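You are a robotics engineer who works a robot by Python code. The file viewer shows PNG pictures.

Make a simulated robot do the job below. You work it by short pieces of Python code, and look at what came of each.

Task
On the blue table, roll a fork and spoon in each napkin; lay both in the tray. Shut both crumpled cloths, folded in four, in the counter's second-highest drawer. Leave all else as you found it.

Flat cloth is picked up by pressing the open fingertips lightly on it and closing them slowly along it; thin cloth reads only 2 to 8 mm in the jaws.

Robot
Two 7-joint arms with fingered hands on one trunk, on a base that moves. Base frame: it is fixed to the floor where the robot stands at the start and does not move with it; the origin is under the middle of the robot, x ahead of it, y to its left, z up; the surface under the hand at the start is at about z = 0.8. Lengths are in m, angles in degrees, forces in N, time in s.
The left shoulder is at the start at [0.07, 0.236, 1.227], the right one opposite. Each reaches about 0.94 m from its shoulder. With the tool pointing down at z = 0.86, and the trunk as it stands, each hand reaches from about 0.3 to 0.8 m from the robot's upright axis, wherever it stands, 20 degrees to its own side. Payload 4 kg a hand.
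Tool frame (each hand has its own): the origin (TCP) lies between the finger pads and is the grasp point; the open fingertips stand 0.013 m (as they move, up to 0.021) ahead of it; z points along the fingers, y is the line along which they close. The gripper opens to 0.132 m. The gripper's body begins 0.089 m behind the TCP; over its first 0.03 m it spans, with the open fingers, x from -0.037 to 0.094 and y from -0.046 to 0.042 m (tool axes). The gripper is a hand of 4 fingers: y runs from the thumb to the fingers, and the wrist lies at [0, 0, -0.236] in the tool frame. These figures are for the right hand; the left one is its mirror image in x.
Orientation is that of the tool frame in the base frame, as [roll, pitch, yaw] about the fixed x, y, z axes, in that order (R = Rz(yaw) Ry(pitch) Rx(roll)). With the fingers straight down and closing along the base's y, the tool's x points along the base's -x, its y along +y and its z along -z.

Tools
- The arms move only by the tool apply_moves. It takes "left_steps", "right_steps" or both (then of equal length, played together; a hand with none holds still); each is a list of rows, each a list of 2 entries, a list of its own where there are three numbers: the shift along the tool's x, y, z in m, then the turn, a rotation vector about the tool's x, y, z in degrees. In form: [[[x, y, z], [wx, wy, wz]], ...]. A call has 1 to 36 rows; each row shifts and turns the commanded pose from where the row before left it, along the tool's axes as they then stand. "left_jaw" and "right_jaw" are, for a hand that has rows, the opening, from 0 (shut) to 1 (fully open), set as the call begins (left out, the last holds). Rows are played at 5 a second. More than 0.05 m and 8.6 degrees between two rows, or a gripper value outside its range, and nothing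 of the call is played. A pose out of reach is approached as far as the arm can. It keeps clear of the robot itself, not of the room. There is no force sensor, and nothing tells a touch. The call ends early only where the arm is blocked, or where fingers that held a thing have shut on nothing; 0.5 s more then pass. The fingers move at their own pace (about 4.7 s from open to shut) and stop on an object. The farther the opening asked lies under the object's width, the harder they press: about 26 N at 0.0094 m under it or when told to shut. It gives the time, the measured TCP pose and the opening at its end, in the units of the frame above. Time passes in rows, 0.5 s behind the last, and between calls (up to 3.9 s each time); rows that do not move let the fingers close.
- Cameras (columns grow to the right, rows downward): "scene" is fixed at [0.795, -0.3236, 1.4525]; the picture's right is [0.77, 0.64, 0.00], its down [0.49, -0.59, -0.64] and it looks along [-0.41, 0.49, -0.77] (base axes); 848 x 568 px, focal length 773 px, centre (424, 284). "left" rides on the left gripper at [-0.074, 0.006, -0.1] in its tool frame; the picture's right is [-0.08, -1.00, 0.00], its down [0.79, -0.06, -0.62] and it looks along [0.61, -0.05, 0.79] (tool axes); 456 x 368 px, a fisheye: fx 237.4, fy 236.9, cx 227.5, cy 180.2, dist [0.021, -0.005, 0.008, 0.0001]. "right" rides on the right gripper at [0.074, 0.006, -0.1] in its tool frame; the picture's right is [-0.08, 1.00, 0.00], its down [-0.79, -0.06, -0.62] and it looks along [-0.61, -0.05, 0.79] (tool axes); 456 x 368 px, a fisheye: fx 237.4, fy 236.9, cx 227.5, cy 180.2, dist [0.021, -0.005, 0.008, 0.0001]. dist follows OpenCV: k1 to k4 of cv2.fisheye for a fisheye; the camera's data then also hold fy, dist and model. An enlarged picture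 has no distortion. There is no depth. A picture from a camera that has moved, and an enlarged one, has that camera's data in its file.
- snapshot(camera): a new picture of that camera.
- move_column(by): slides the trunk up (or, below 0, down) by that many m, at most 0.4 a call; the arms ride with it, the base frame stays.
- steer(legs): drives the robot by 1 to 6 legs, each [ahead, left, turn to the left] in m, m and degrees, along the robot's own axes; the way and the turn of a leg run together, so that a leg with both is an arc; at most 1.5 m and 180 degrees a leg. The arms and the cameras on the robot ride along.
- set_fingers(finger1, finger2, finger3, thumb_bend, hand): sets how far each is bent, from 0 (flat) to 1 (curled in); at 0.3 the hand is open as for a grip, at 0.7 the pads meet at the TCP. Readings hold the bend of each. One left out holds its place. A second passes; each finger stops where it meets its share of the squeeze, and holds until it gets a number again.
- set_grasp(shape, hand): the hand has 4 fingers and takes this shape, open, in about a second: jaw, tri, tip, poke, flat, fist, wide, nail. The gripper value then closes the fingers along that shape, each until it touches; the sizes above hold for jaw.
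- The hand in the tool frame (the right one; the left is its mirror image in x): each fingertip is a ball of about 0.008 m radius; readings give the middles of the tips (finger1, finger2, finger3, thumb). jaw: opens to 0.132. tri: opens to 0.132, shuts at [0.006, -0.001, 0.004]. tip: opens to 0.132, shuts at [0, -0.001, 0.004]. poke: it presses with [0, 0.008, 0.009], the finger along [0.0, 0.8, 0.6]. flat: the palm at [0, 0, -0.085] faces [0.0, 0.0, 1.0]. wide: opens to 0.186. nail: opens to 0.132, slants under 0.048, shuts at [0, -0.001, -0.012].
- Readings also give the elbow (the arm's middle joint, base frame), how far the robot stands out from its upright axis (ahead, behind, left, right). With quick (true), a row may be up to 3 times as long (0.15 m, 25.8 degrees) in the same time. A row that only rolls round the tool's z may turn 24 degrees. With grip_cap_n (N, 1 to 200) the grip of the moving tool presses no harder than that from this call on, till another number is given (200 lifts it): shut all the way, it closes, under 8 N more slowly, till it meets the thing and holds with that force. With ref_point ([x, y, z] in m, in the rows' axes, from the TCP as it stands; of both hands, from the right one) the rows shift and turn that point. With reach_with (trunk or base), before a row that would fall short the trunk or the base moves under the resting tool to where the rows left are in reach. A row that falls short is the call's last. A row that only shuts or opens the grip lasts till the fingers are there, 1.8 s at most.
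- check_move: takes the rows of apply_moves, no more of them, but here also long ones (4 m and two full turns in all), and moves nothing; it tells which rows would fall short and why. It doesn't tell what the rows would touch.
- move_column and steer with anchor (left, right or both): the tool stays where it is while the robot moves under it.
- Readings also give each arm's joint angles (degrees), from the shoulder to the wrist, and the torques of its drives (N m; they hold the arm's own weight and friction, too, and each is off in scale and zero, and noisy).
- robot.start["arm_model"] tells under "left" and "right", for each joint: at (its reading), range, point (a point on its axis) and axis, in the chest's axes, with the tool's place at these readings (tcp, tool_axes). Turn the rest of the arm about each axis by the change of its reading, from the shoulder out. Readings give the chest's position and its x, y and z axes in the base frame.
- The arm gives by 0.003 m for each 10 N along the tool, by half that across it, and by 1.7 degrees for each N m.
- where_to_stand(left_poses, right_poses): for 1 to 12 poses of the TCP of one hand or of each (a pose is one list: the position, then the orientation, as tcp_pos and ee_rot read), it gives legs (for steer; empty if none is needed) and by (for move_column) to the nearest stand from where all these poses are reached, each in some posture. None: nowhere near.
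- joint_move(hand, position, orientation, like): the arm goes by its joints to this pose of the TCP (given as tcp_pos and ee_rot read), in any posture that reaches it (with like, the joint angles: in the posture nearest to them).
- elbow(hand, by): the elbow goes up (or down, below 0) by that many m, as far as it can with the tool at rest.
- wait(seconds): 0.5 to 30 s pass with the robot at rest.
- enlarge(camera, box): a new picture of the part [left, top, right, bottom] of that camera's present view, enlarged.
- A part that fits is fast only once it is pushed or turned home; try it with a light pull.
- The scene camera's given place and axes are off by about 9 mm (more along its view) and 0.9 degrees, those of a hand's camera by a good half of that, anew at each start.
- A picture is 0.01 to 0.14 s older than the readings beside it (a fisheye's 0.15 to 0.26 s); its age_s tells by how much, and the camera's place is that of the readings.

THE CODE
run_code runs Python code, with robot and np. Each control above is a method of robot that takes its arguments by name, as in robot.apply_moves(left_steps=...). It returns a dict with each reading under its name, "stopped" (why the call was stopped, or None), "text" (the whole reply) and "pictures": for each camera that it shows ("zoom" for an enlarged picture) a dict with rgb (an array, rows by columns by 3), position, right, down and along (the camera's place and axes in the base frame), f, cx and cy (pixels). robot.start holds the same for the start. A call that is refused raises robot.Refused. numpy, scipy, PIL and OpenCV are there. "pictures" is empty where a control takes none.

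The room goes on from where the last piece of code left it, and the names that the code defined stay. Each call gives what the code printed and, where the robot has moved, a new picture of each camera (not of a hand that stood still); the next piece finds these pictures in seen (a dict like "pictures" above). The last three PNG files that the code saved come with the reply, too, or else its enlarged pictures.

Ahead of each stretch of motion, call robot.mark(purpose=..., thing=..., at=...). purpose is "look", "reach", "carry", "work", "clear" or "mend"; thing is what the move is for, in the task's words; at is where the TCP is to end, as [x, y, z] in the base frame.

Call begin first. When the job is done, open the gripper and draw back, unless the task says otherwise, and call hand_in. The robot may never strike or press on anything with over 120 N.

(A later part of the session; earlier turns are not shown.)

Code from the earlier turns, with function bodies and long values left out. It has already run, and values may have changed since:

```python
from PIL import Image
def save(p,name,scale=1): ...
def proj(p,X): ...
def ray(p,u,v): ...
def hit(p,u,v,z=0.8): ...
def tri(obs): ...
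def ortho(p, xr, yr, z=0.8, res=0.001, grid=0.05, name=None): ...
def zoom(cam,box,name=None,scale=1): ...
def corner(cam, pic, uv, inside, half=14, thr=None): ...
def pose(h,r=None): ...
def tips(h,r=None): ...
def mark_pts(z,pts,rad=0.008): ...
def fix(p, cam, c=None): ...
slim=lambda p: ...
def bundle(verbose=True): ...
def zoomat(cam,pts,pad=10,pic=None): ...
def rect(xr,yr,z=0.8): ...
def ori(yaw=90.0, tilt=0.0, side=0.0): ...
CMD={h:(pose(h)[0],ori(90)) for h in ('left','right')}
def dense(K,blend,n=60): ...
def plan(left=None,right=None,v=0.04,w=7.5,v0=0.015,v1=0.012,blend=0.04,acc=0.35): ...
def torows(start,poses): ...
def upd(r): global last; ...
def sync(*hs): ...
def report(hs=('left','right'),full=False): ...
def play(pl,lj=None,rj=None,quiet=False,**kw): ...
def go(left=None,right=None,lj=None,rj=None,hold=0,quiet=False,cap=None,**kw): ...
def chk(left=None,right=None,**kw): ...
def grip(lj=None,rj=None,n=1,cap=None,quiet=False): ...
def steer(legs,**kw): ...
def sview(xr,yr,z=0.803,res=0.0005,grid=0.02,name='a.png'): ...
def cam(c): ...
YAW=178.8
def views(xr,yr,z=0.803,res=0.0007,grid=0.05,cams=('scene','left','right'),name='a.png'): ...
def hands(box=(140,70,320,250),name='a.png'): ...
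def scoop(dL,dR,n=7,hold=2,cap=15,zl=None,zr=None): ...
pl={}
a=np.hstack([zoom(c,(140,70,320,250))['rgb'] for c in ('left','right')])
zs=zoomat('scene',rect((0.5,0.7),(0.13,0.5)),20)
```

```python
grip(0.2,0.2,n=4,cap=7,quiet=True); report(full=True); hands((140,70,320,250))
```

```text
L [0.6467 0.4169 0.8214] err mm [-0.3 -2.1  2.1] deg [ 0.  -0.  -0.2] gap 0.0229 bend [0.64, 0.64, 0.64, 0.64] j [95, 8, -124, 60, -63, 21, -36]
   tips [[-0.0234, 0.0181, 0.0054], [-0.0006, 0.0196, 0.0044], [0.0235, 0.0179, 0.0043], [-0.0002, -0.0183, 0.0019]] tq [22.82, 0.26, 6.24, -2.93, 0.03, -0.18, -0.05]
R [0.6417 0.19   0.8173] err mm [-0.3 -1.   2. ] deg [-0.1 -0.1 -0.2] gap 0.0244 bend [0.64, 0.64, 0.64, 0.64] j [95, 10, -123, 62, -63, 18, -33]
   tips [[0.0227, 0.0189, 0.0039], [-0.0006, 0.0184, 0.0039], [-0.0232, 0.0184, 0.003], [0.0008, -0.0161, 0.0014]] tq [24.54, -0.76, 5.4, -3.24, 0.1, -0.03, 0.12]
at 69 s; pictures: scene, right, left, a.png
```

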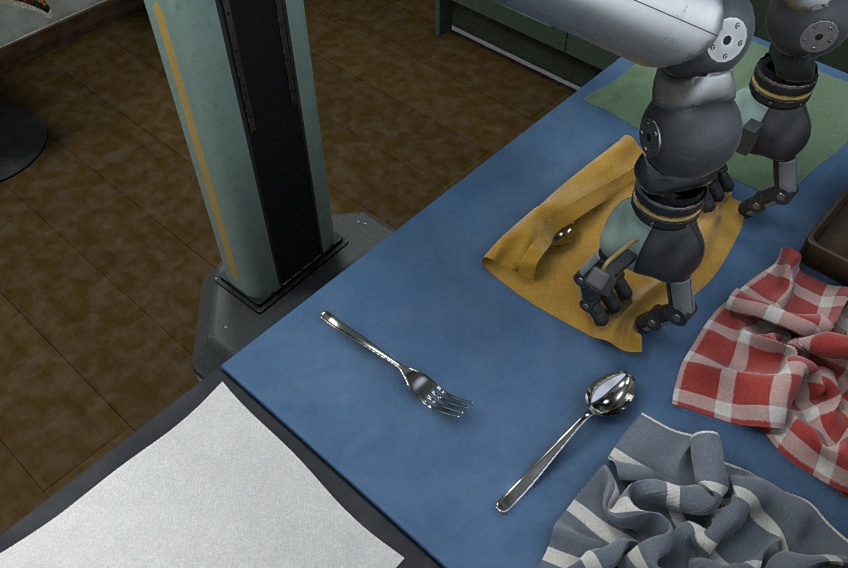

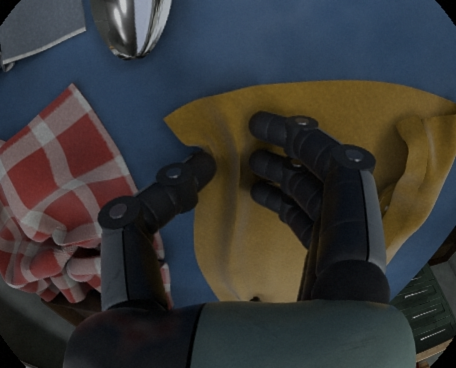

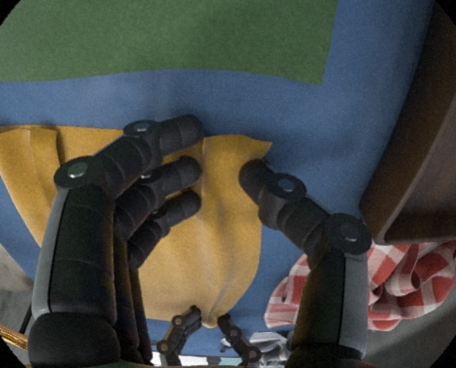

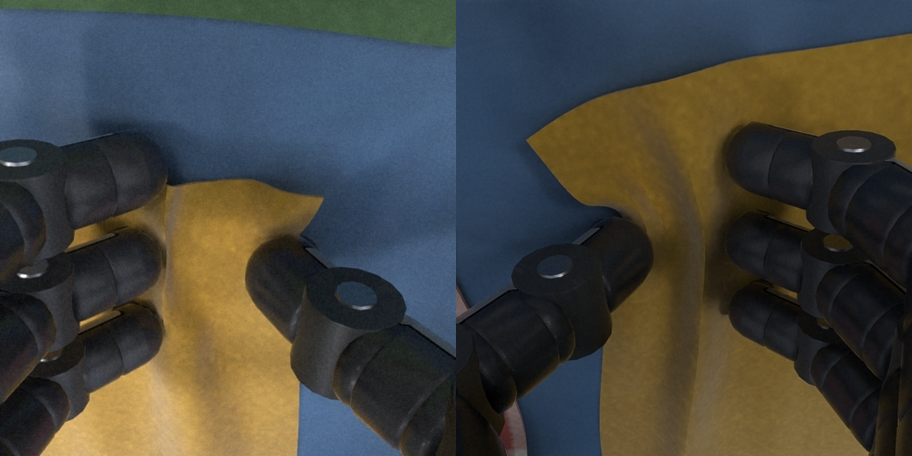

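```python
grip(0,0,n=6,cap=18,quiet=True); report(full=True)
a=np.hstack([zoom(c,(140,70,320,250))['rgb'] for c in ('left','right')])
robot.mark(purpose='work',thing='yellow napkin',at=[0.43,0.19,0.83])
r=go(left=[([0.628,0.419,0.87],ori(YAW,8))],right=[([0.623,0.191,0.866],ori(YAW,8))],v=0.012,v0=0.006,v1=0.012)
b=np.hstack([zoom(c,(120,60,340,330))['rgb'] for c in ('left','right')]); Image.fromarray(np.vstack([a,b])).save('a.png')
```

```text
L [0.6472 0.4168 0.8217] err mm [ 0.2 -2.2  2.4] deg [ 0.  -0.  -0.2] gap 0.0029 bend [0.74, 0.69, 0.73, 0.74] j [96, 8, -124, 60, -63, 20, -36]
   tips [[-0.0235, 0.0008, 0.0019], [0.0007, 0.0096, 0.0046], [0.0235, 0.0029, 0.0027], [-0.0007, -0.0006, -0.0023]] tq [22.25, 0.05, 5.78, -3.0, -0.39, -0.02, 0.01]
R [0.6424 0.1901 0.8173] err mm [ 0.4 -0.9  2. ] deg [-0.1 -0.2 -0.2] gap 0.006 bend [0.73, 0.68, 0.72, 0.71] j [95, 10, -123, 62, -63, 18, -33]
   tips [[0.0223, 0.0029, 0.0019], [0.0005, 0.0116, 0.0043], [-0.0228, 0.0041, 0.002], [-0.0004, -0.0045, -0.0007]] tq [24.12, -0.57, 5.25, -3.0, -0.26, 0.15, 0.09]
STOPPED: stopped in row 6 (left hand): the held thing left the tool; the commanded pose is now the measured one
L [0.6276 0.4165 0.8709] err mm [-0.4 -2.5  0.9] deg [ 0.1 -0.2  0.1] gap 0.0 bend [0.72, 0.68, 0.72, 0.73] j [102, 17, -119, 82, -63, 7, -26]
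   tips [[-0.023, 0.0028, 0.0035], [0.0001, 0.0097, 0.0058], [0.0228, 0.0038, 0.0046], [0.0001, -0.0042, 0.0013]] tq [22.52, -0.33, 8.13, -2.87, -0.03, -0.31, 0.0]
R [0.6225 0.19   0.8666] err mm [-0.5 -1.   0.6] deg [-0.1  0.  -0.1] gap 0.0 bend [0.74, 0.67, 0.74, 0.75] j [101, 19, -118, 83, -63, 6, -24]
   tips [[0.0234, -0.0001, 0.0025], [-0.0001, 0.0132, 0.0059], [-0.0228, -0.0002, 0.0017], [-0.0004, -0.0025, -0.0001]] tq [24.83, -1.16, 7.82, -3.06, 0.05, 0.01, 0.11]
Traceback (most recent call last):
  File "code39", line 4, in <module>
    r=go(left=[([0.628,0.419,0.87],ori(YAW,8))],right=[([0.623,0.191,0.866],ori(YAW,8))],v=0.012,v0=0.006,v1=0.012)
  File "code11", line 75, in go
    return play(pl,lj,rj,quiet,**({'grip_cap_n':cap} if cap else {}))
  File "code11", line 69, in play
    print('STOPPED:',r['stopped']); report(tuple(pl),True); sync(*pl); raise RuntimeError('stopped')
                                                                       ^^^^^^^^^^^^^^^^^^^^^^^^^^^^^
RuntimeError: stopped
at 73 s; pictures: scene, right, left, 168_zoom.png, 169_zoom.png
```

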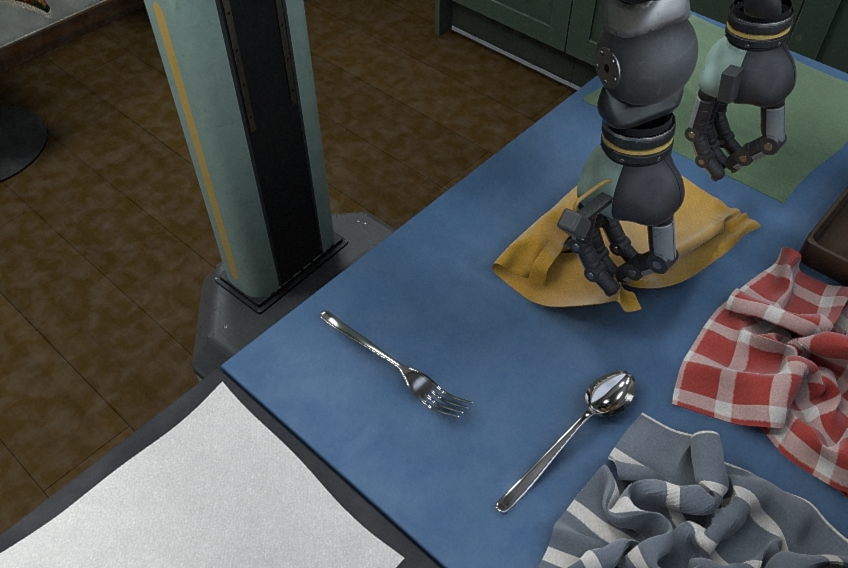

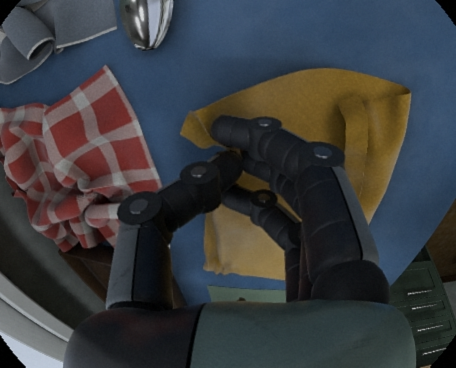

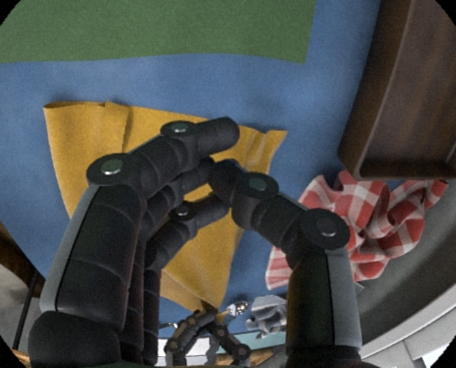

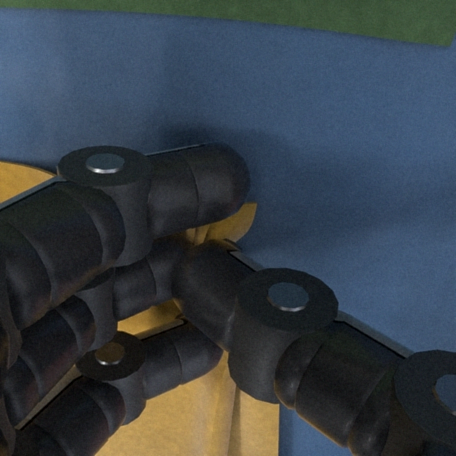

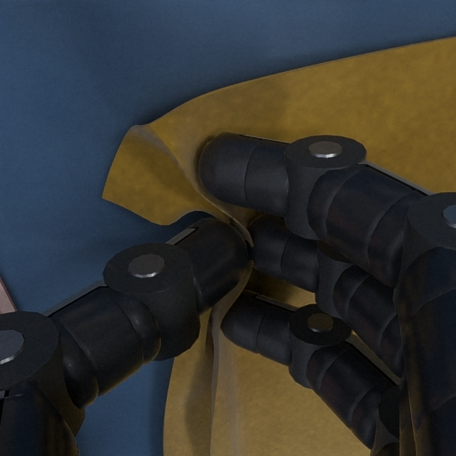

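```python
zs=zoomat('scene',rect((0.58,0.7),(0.25,0.48)),20); save(zs,'b.png')
views((0.44,0.74),(0.12,0.5),res=0.0007)
zl=zoomat('left',rect((0.58,0.7),(0.25,0.46)),8); zr=zoomat('right',rect((0.58,0.7),(0.25,0.46)),8)
Image.fromarray(np.hstack([zl['rgb'],zr['rgb']])).resize((1368,684)).save('c.png')
```

```text
at 73 s; pictures: b.png, a.png, c.png
```

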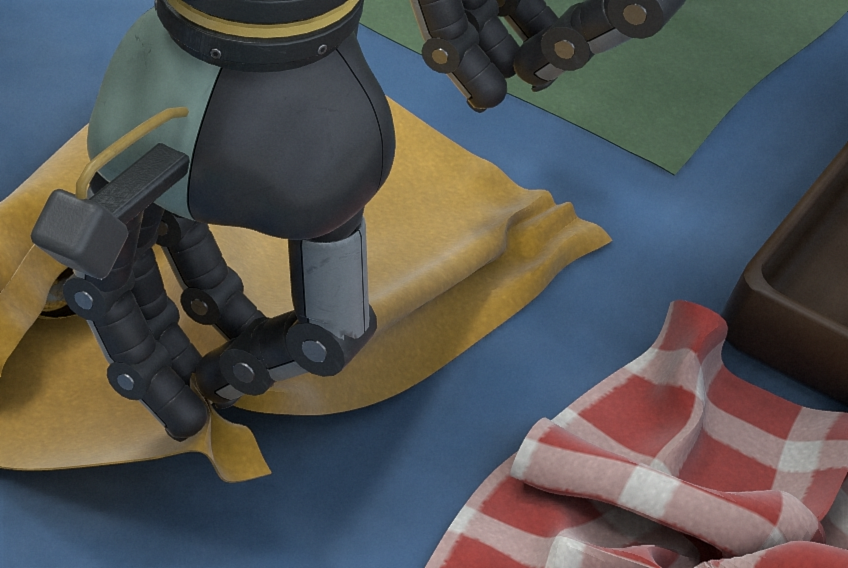

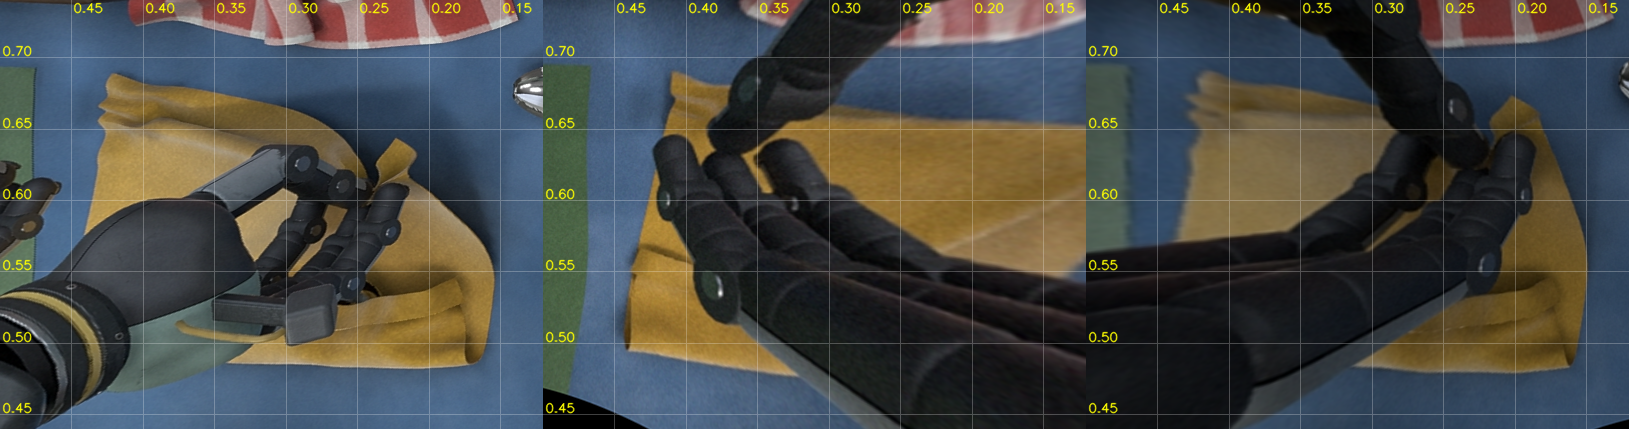

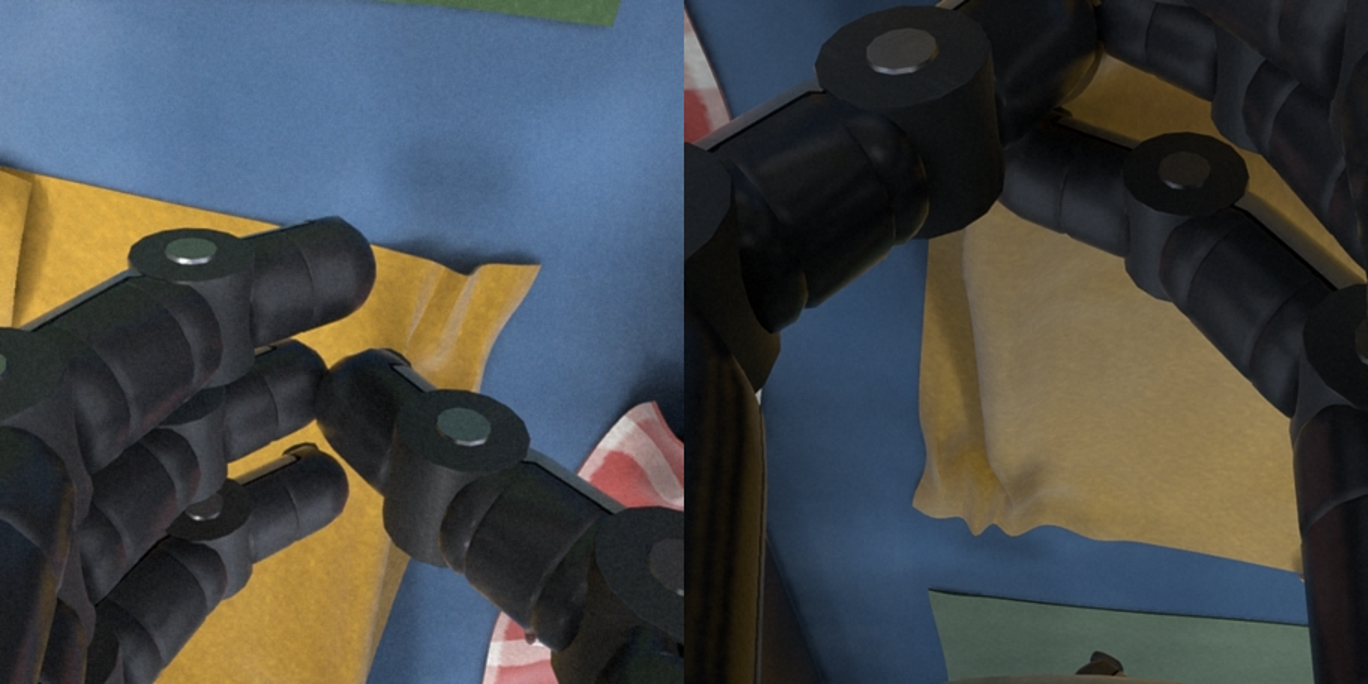

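```python
robot.mark(purpose='mend',thing='yellow napkin',at=[0.65,0.397,0.8195])
r=go(left=[([0.649,0.397,0.848],ori(YAW)),([0.649,0.397,0.8193],ori(YAW))],lj=0.46,v=0.006,v0=0.006,v1=0.003,blend=0.012,cap=7)
report(('left',),True); a=zoom('left',(120,60,340,270))['rgb']
grip(lj=0.15,n=7,quiet=True); report(('left',),True)
b=zoom('left',(140,70,320,250))['rgb']; Image.fromarray(np.hstack([a,b])).save('a.png')
```

```text
t 76.3 rows 12
L [0.6497 0.3967 0.822 ] err mm [ 0.7 -0.3  2.7] deg [-0.1  0.   0.2] gap 0.0598 bend [0.52, 0.52, 0.52, 0.52] j [94, 5, -123, 57, -64, 21, -36]
L [0.6497 0.3967 0.822 ] err mm [ 0.7 -0.3  2.7] deg [-0.1  0.   0.2] gap 0.0598 bend [0.52, 0.52, 0.52, 0.52] j [94, 5, -123, 57, -64, 21, -36]
   tips [[-0.0238, 0.0379, 0.0051], [0.0005, 0.0384, 0.0045], [0.023, 0.038, 0.0039], [-0.0001, -0.0397, 0.0043]] tq [20.77, -0.51, 5.24, -1.92, 0.16, -0.27, 0.0]
L [0.6493 0.3963 0.8212] err mm [ 0.3 -0.7  1.9] deg [-0.1  0.   0.1] gap 0.0177 bend [0.66, 0.66, 0.66, 0.65] j [94, 5, -123, 57, -64, 21, -35]
   tips [[-0.0232, 0.0166, 0.0036], [-0.0001, 0.0152, 0.0038], [0.0231, 0.0155, 0.0041], [-0.0002, -0.015, 0.0019]] tq [22.67, -0.53, 5.39, -3.34, 0.03, -0.31, -0.02]
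at 79 s; pictures: scene, left, a.png
```

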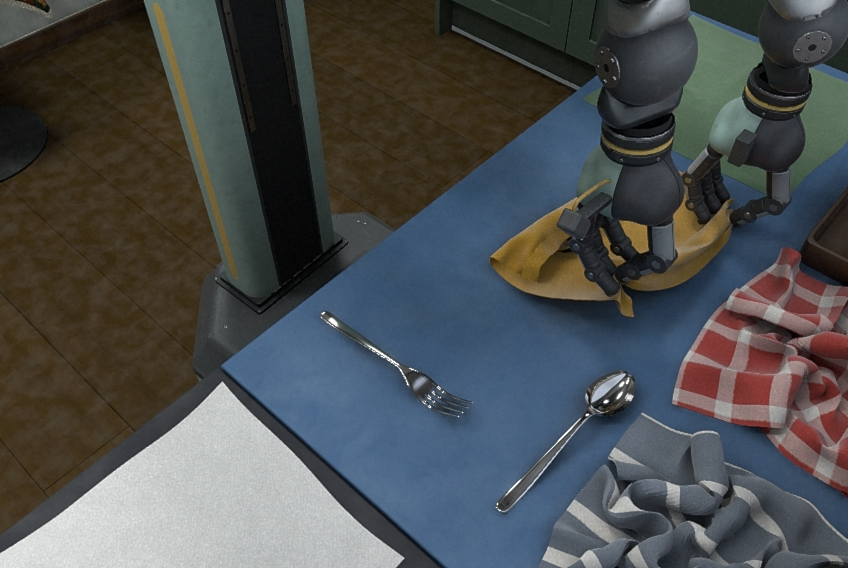

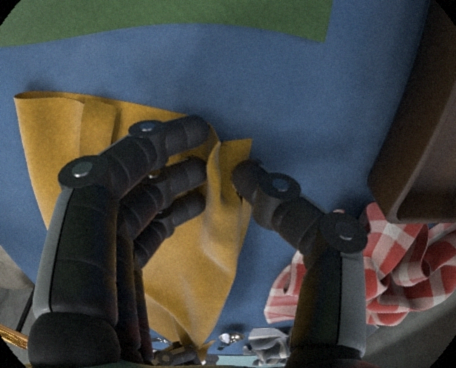

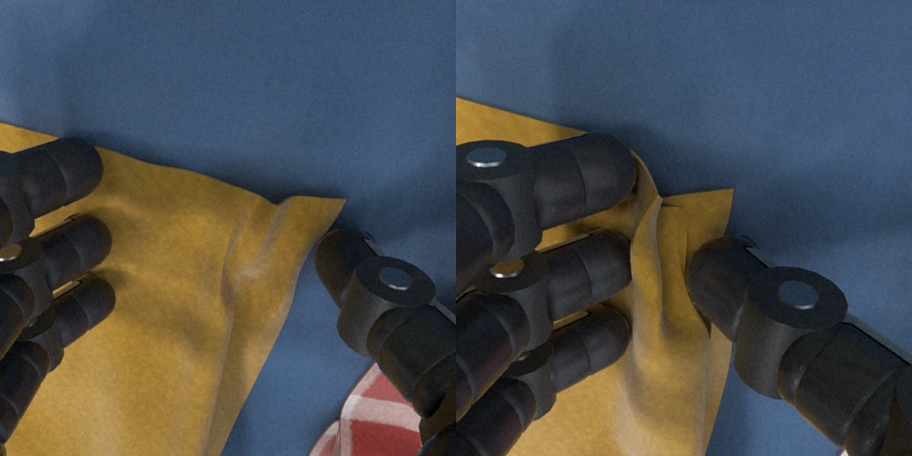

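```python
grip(lj=0,n=5,cap=18,quiet=True); report(('left',),True)
a=zoom('left',(140,70,320,250))['rgb']; Image.fromarray(a).save('a.png')
robot.mark(purpose='work',thing='yellow napkin',at=[0.44,0.19,0.83])
r=go(left=[([0.61,0.403,0.872],ori(YAW,12))],right=[([0.60,0.19,0.874],ori(YAW,12))],v=0.012,v0=0.006,v1=0.012)
hands((120,60,340,330),'b.png')
```

```text
L [0.6503 0.3962 0.8212] err mm [ 1.3 -0.8  1.9] deg [-0.1 -0.2  0.1] gap 0.007 bend [0.73, 0.68, 0.72, 0.71] j [94, 5, -123, 57, -64, 21, -35]
   tips [[-0.0222, 0.0028, 0.001], [0.0007, 0.0122, 0.0035], [0.0235, 0.004, 0.002], [0.0002, -0.0055, 0.0003]] tq [21.52, -0.46, 5.87, -2.52, -0.21, -0.06, -0.07]
t 82.8 rows 7
L [0.6099 0.4022 0.8719] err mm [-0.1 -0.8 -0.1] deg [-0.1  0.  -0.2] gap 0.0 bend [0.74, 0.66, 0.73, 0.73] j [102, 19, -117, 90, -63, 0, -21]
R [0.5999 0.19   0.8741] err mm [-0.1  0.   0.1] deg [0.  0.2 0.1] gap 0.0 bend [0.74, 0.67, 0.75, 0.74] j [103, 22, -117, 93, -63, -1, -18]
at 83 s; pictures: scene, right, left, a.png, b.png
```

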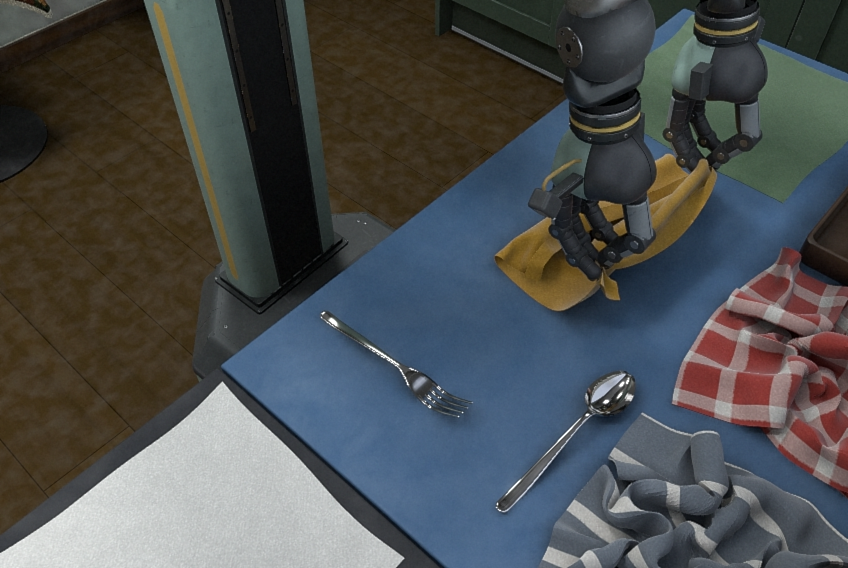

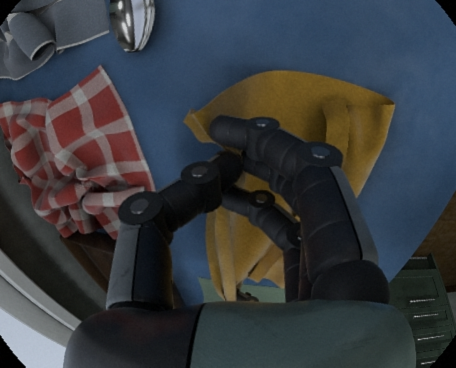

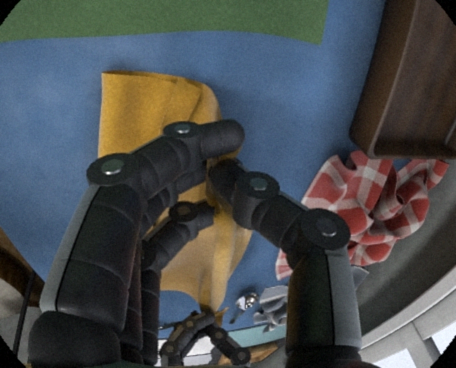

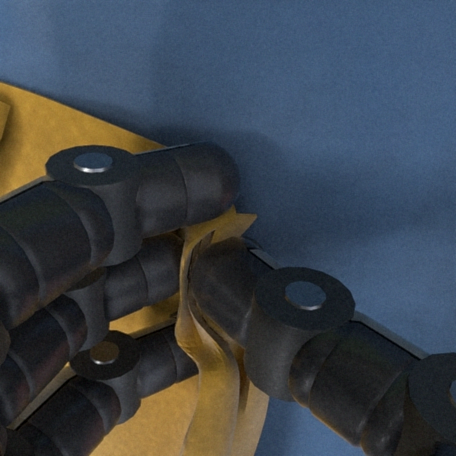

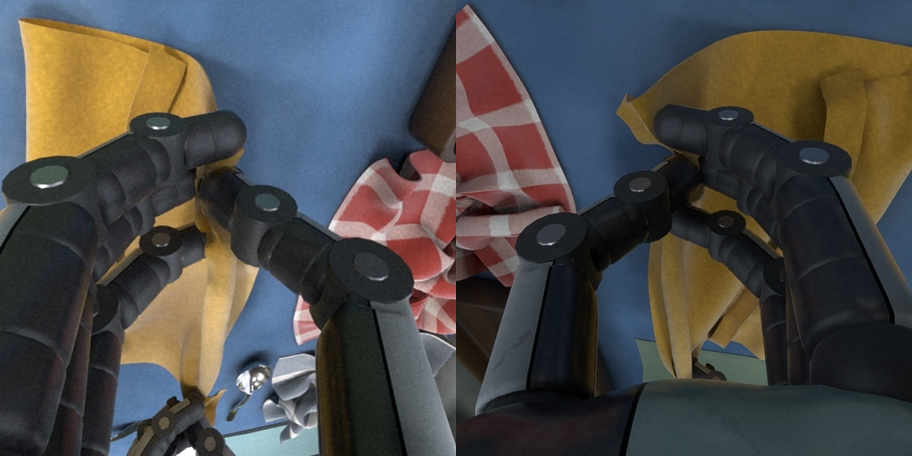

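```python
views((0.42,0.7),(0.12,0.5),res=0.0007,grid=0.025); zs=zoomat('scene',rect((0.48,0.66),(0.15,0.46),0.83),20); save(zs,'b.png')
```

```text
at 83 s; pictures: a.png, b.png
```

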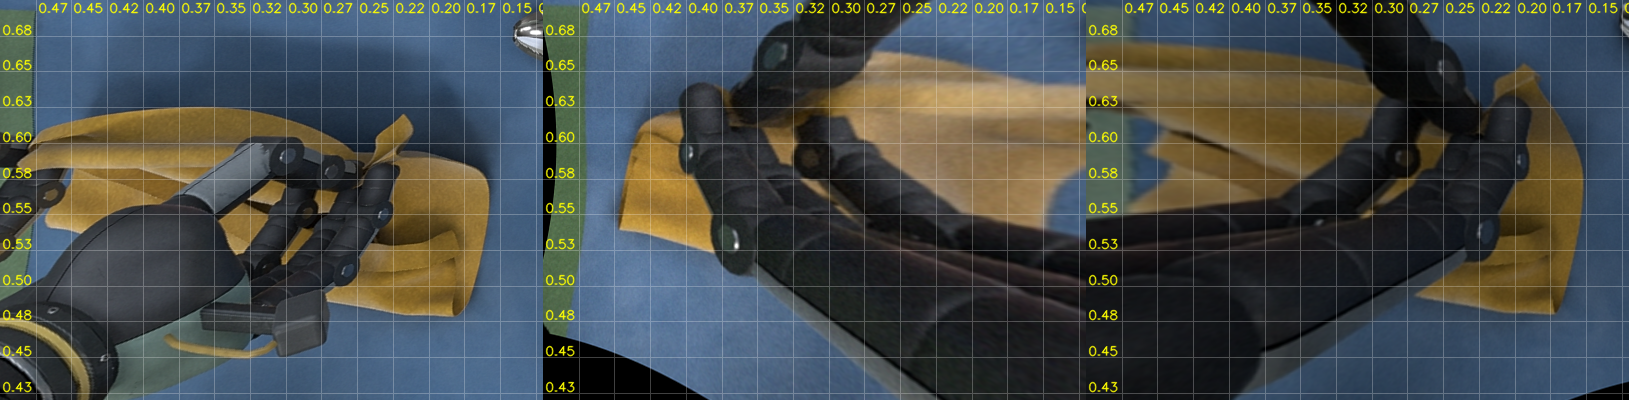

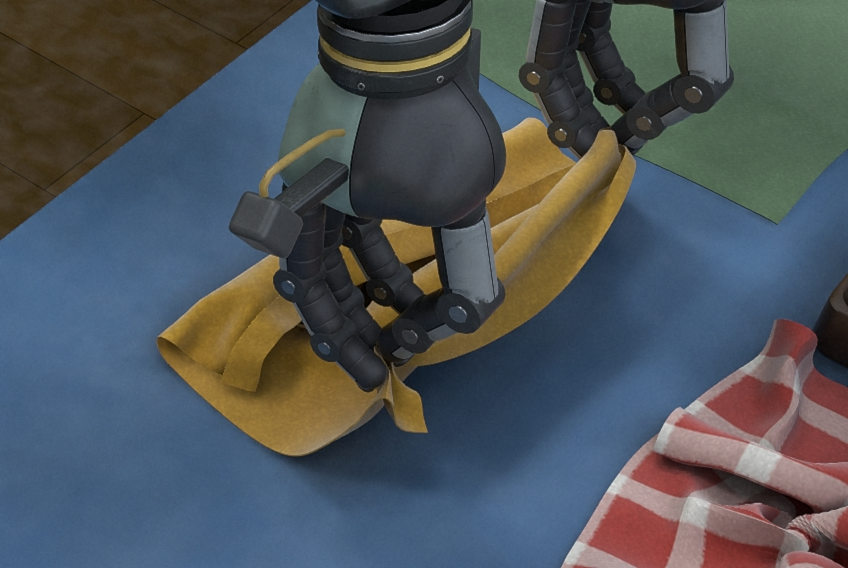

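```python
Y2=167
r=go(left=[([0.605,0.408,0.908],ori(173,15)),([0.565,0.418,0.912],ori(170,20)),([0.522,0.427,0.885],ori(Y2,26)),([0.497,0.433,0.836],ori(Y2,30))],
     right=[([0.565,0.19,0.912],ori(173,15)),([0.515,0.195,0.915],ori(170,20)),([0.472,0.202,0.887],ori(Y2,26)),([0.447,0.208,0.834],ori(Y2,30))],v=0.016,v0=0.01,v1=0.007)
hands((100,60,360,330),'a.png'); zs=zoomat('scene',rect((0.42,0.62),(0.15,0.46),0.82),20); save(zs,'b.png')
```

```text
t 86.3 rows 14
L [0.4963 0.4308 0.8362] err mm [-0.7 -2.2  0.2] deg [-0.  -0.  -0.1] gap 0.0 bend [0.75, 0.66, 0.73, 0.72] j [99, 34, -124, 126, -51, -39, -21]
R [0.4476 0.2113 0.8352] err mm [0.6 3.3 1.2] deg [ 0.5 -0.2  0.3] gap 0.0 bend [0.74, 0.67, 0.74, 0.74] j [104, 6, -129, 127, -72, -34, 44]
at 86 s; pictures: scene, right, left, a.png, b.png
```

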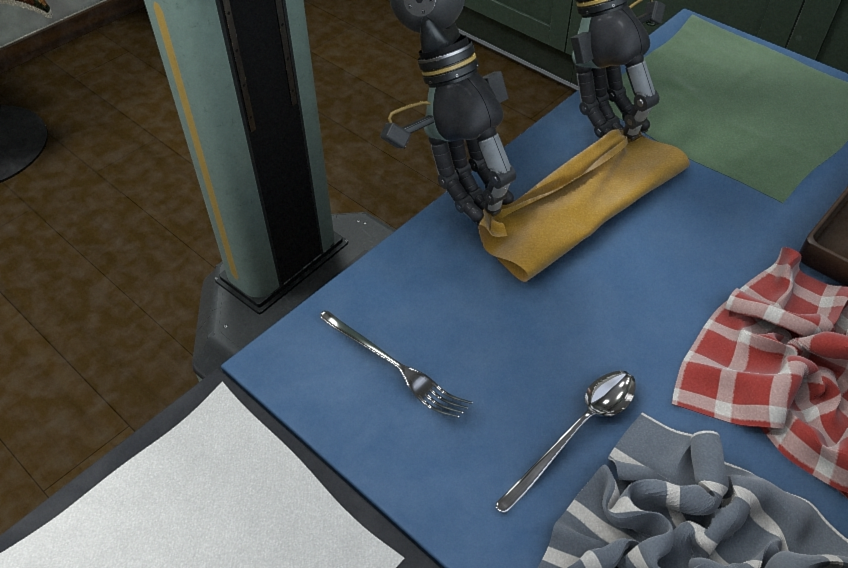

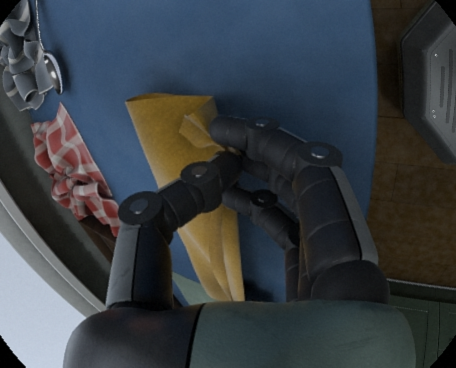

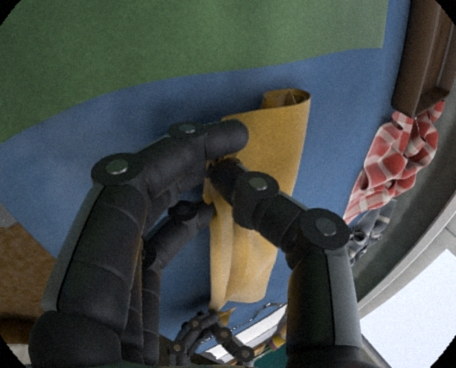

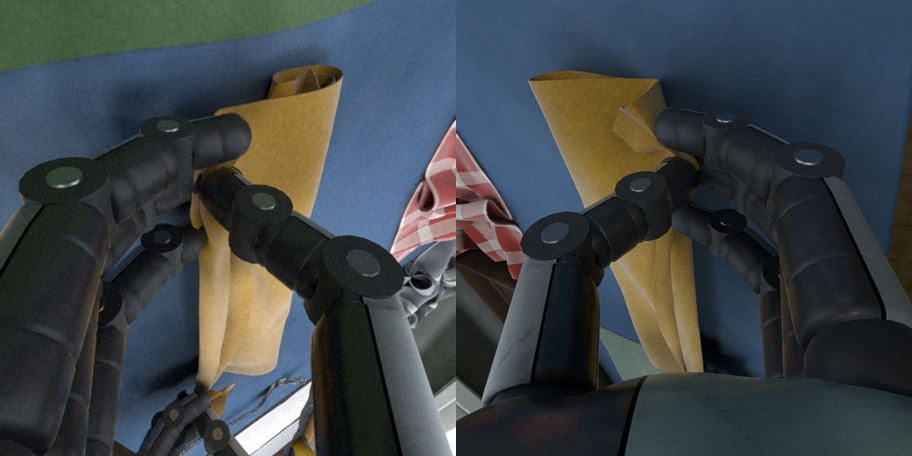

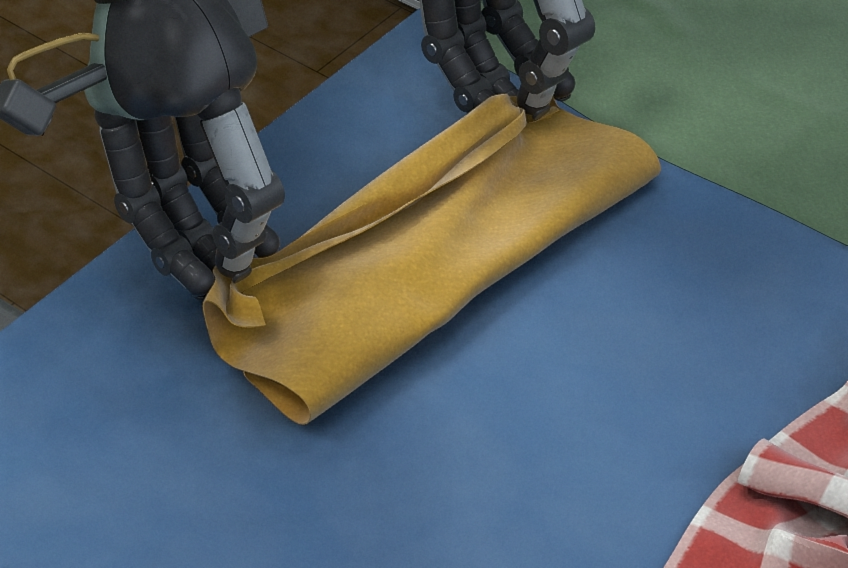

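```python
views((0.40,0.64),(0.12,0.5),z=0.815,res=0.0007,grid=0.025)
a=zoom('left',(230,60,330,160))['rgb']; b=zoom('right',(115,65,235,185))['rgb']; Image.fromarray(np.hstack([a,b])).save('b.png')
```

```text
at 86 s; pictures: a.png, b.png
```

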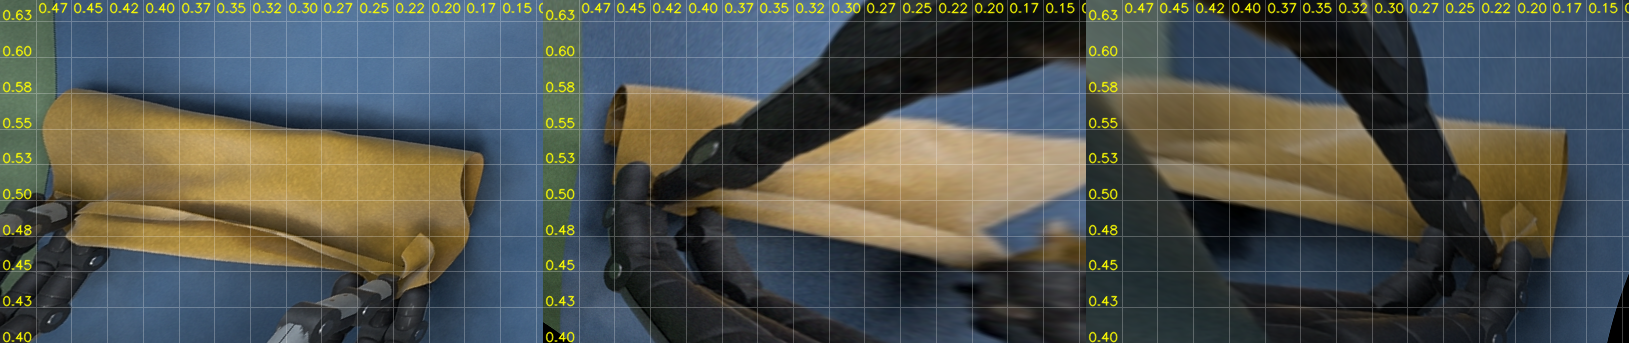

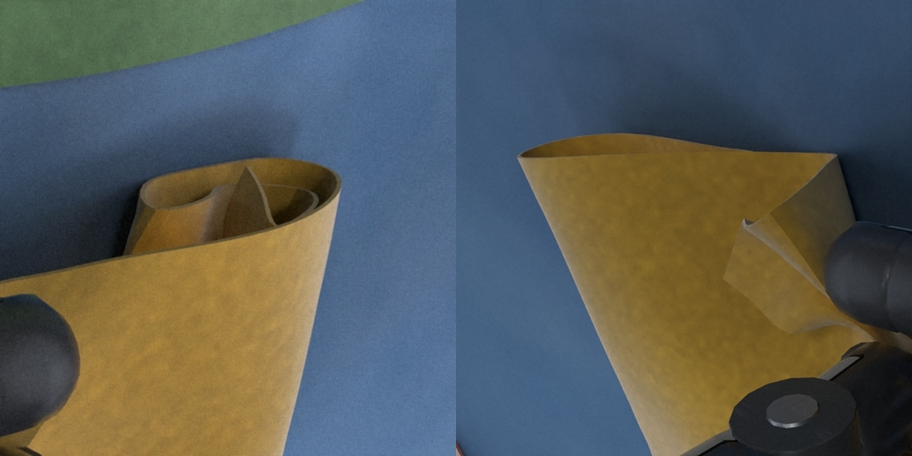

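```python
robot.mark(purpose='clear',thing='yellow napkin',at=[0.45,0.22,0.88])
grip(0.16,0.16,n=3,quiet=True)
robot.mark(purpose='reach',thing='yellow napkin roll',at=[0.517,0.25,0.87])
Y2=170
r=go(left=[([0.488,0.43,0.875],ori(168,20)),([0.54,0.378,0.885],ori(Y2,0))],right=[([0.44,0.212,0.875],ori(168,20)),([0.517,0.25,0.885],ori(Y2,0))],lj=0.56,rj=0.6,v=0.014,v0=0.008,v1=0.008)
views((0.40,0.64),(0.12,0.5),z=0.812,res=0.0007,grid=0.025); hands((100,0,360,330),'b.png')
```

```text
t 90.8 rows 10
L [0.5404 0.3768 0.885 ] err mm [ 0.4 -1.2  0. ] deg [-0.2 -0.3 -0.2] gap 0.0731 bend [0.48, 0.48, 0.48, 0.48] j [104, 16, -116, 93, -67, 12, -24]
R [0.5165 0.25   0.8855] err mm [-0.5  0.   0.5] deg [ 0.2 -0.1 -0. ] gap 0.0777 bend [0.46, 0.46, 0.46, 0.47] j [107, 15, -118, 98, -64, 12, 2]
at 91 s; pictures: scene, right, left, a.png, b.png
```

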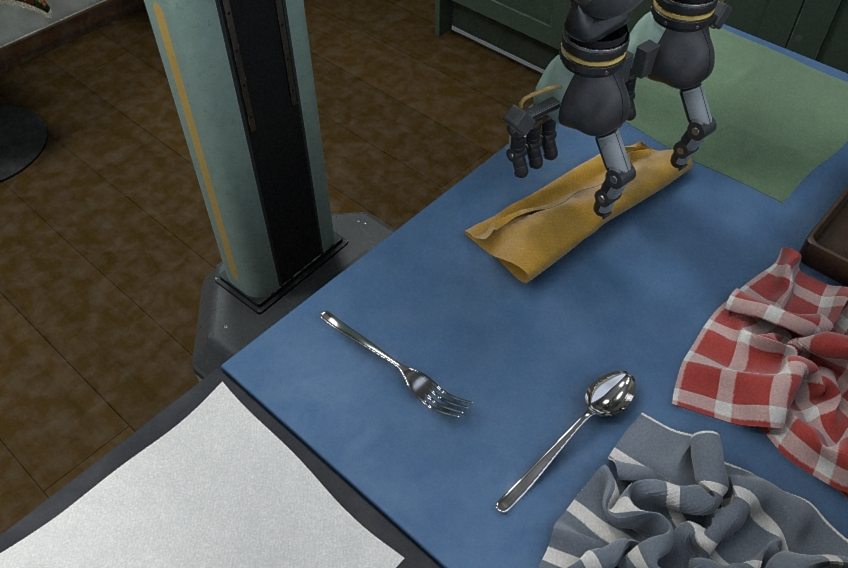

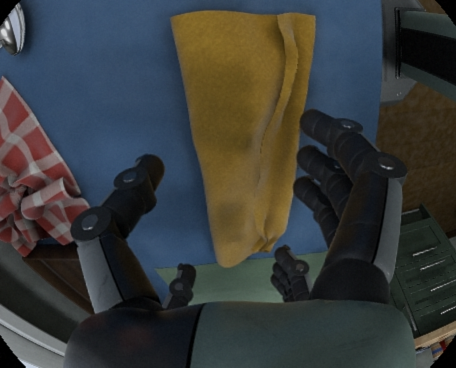

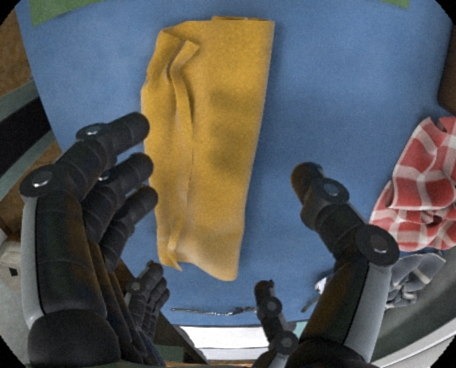

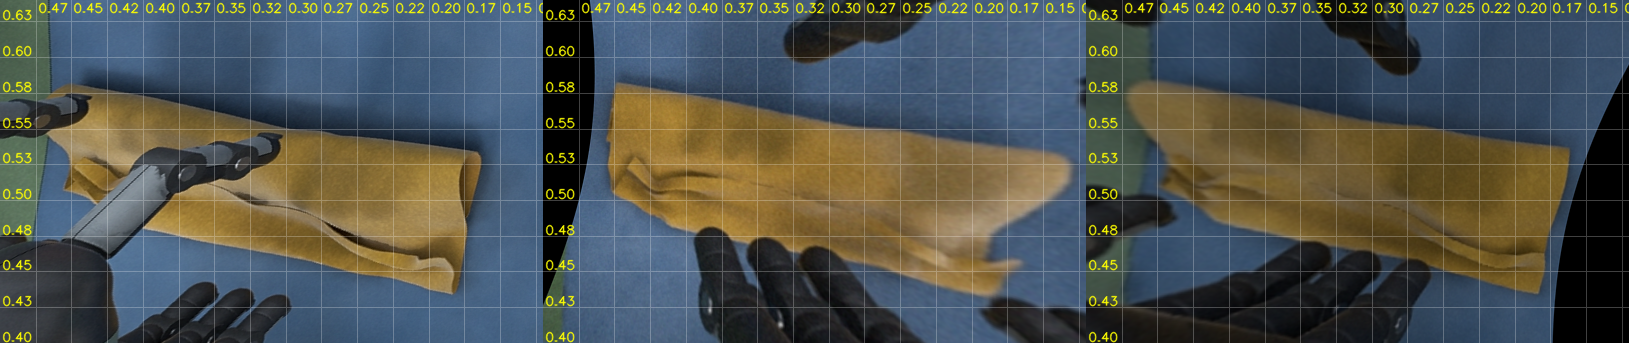

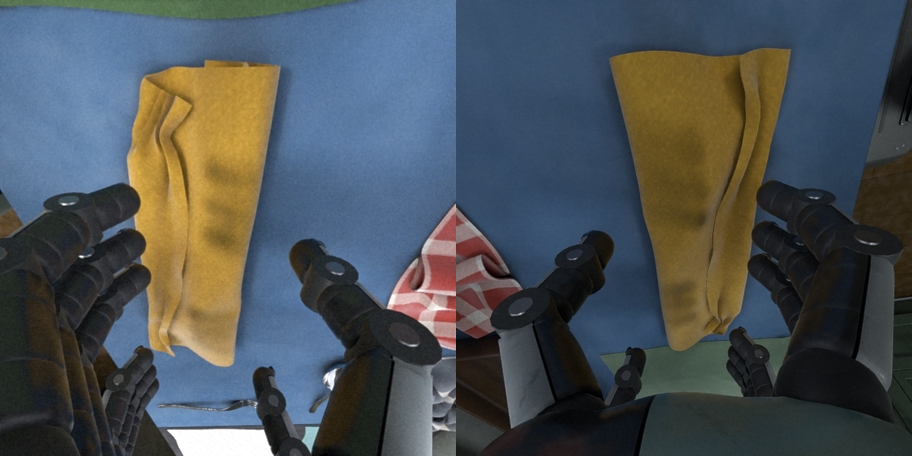

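```python
chk(left=[([0.541,0.365,0.824],ori(Y2))],right=[([0.521,0.257,0.82],ori(Y2))])
zl=fix(zoom('left',[330,0,456,200]),'left'); save(zl,'b.png',1.5)
zr=fix(zoom('right',[0,170,170,330]),'right'); save(zr,'c.png',1.5)
Image.fromarray(np.hstack([ortho(z,(0.65,1.05),(0.3,0.85),z=0.83,res=0.001) for z in (zl,zr,cam('scene'))])).save('a.png')
```

```text
4 rows: every row is in reach
left fingertips at the last pose, as now bent (base frame): [[0.502, 0.395, 0.819], [0.497, 0.372, 0.819], [0.494, 0.35, 0.818], [0.587, 0.357, 0.82]]
right fingertips at the last pose, as now bent (base frame): [[0.471, 0.242, 0.815], [0.475, 0.265, 0.815], [0.479, 0.288, 0.815], [0.569, 0.248, 0.816]]
at 91 s; pictures: scene, b.png, c.png, a.png
```

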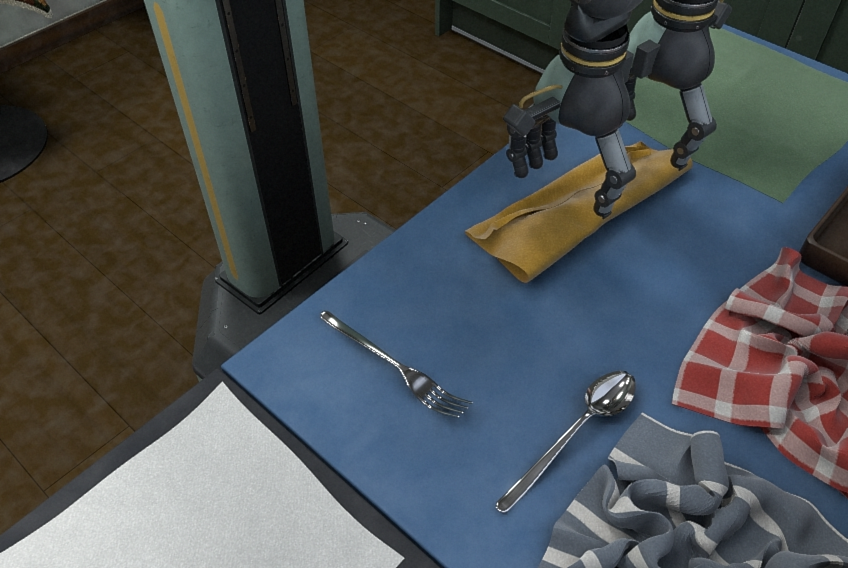

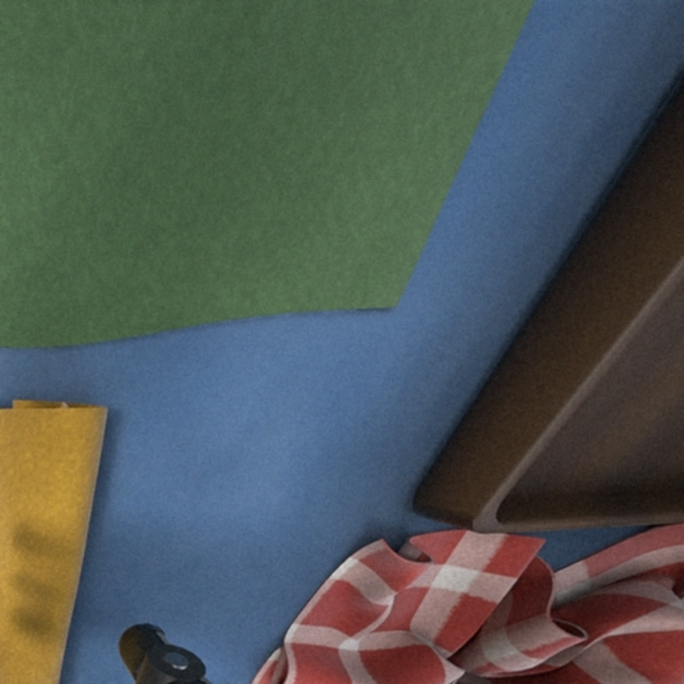

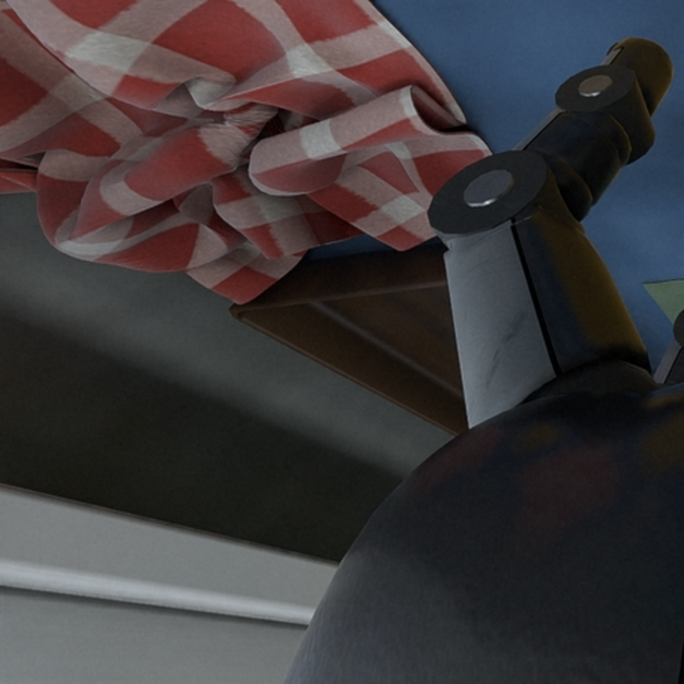

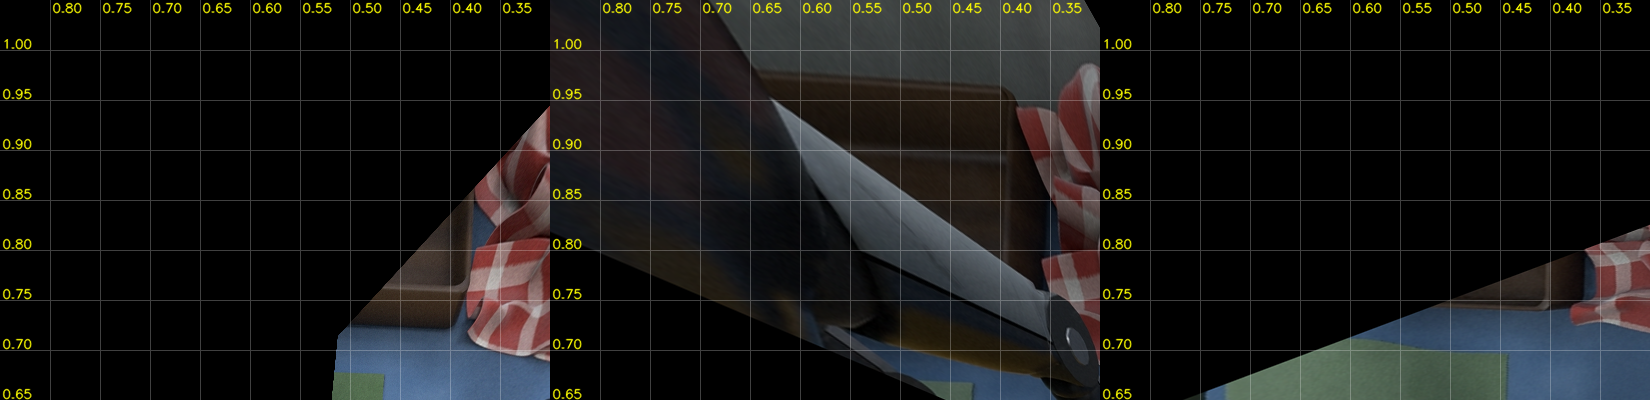

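```python
robot.mark(purpose='reach',thing='yellow napkin roll',at=[0.521,0.257,0.82])
r=go(left=[([0.540,0.366,0.8235],ori(Y2))],right=[([0.521,0.256,0.8198],ori(Y2))],lj=0.43,rj=0.47,v=0.012,v0=0.008,v1=0.004)
report(full=True); hands((100,20,360,330),'b.png')
```

```text
t 93.2 rows 7
L [0.5408 0.3654 0.824 ] err mm [ 0.8 -0.6  0.5] deg [-0.2 -0.1 -0.2] gap 0.0564 bend [0.53, 0.53, 0.53, 0.53] j [98, 13, -118, 88, -63, 8, -25]
R [0.5204 0.2558 0.8196] err mm [-0.6 -0.2 -0.2] deg [ 0.1 -0.  -0. ] gap 0.0614 bend [0.51, 0.51, 0.51, 0.51] j [100, 12, -122, 93, -59, 8, 1]
L [0.5408 0.3654 0.824 ] err mm [ 0.8 -0.6  0.5] deg [-0.2 -0.1 -0.2] gap 0.0564 bend [0.53, 0.53, 0.53, 0.53] j [98, 13, -118, 88, -63, 8, -25]
   tips [[-0.0229, 0.0358, 0.0051], [-0.0007, 0.0359, 0.0049], [0.0236, 0.0361, 0.0045], [0.0003, -0.0382, 0.0034]] tq [22.11, 0.71, 7.92, -1.37, -0.05, -0.1, -0.02]
R [0.5204 0.2558 0.8196] err mm [-0.6 -0.2 -0.2] deg [ 0.1 -0.  -0. ] gap 0.0614 bend [0.51, 0.51, 0.51, 0.51] j [100, 12, -122, 93, -59, 8, 1]
   tips [[0.0228, 0.039, 0.005], [-0.0001, 0.0386, 0.0052], [-0.0231, 0.0402, 0.0053], [0.0002, -0.0397, 0.004]] tq [23.82, 0.1, 7.5, -1.98, -0.08, 0.13, 0.13]
at 93 s; pictures: scene, right, left, b.png
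```

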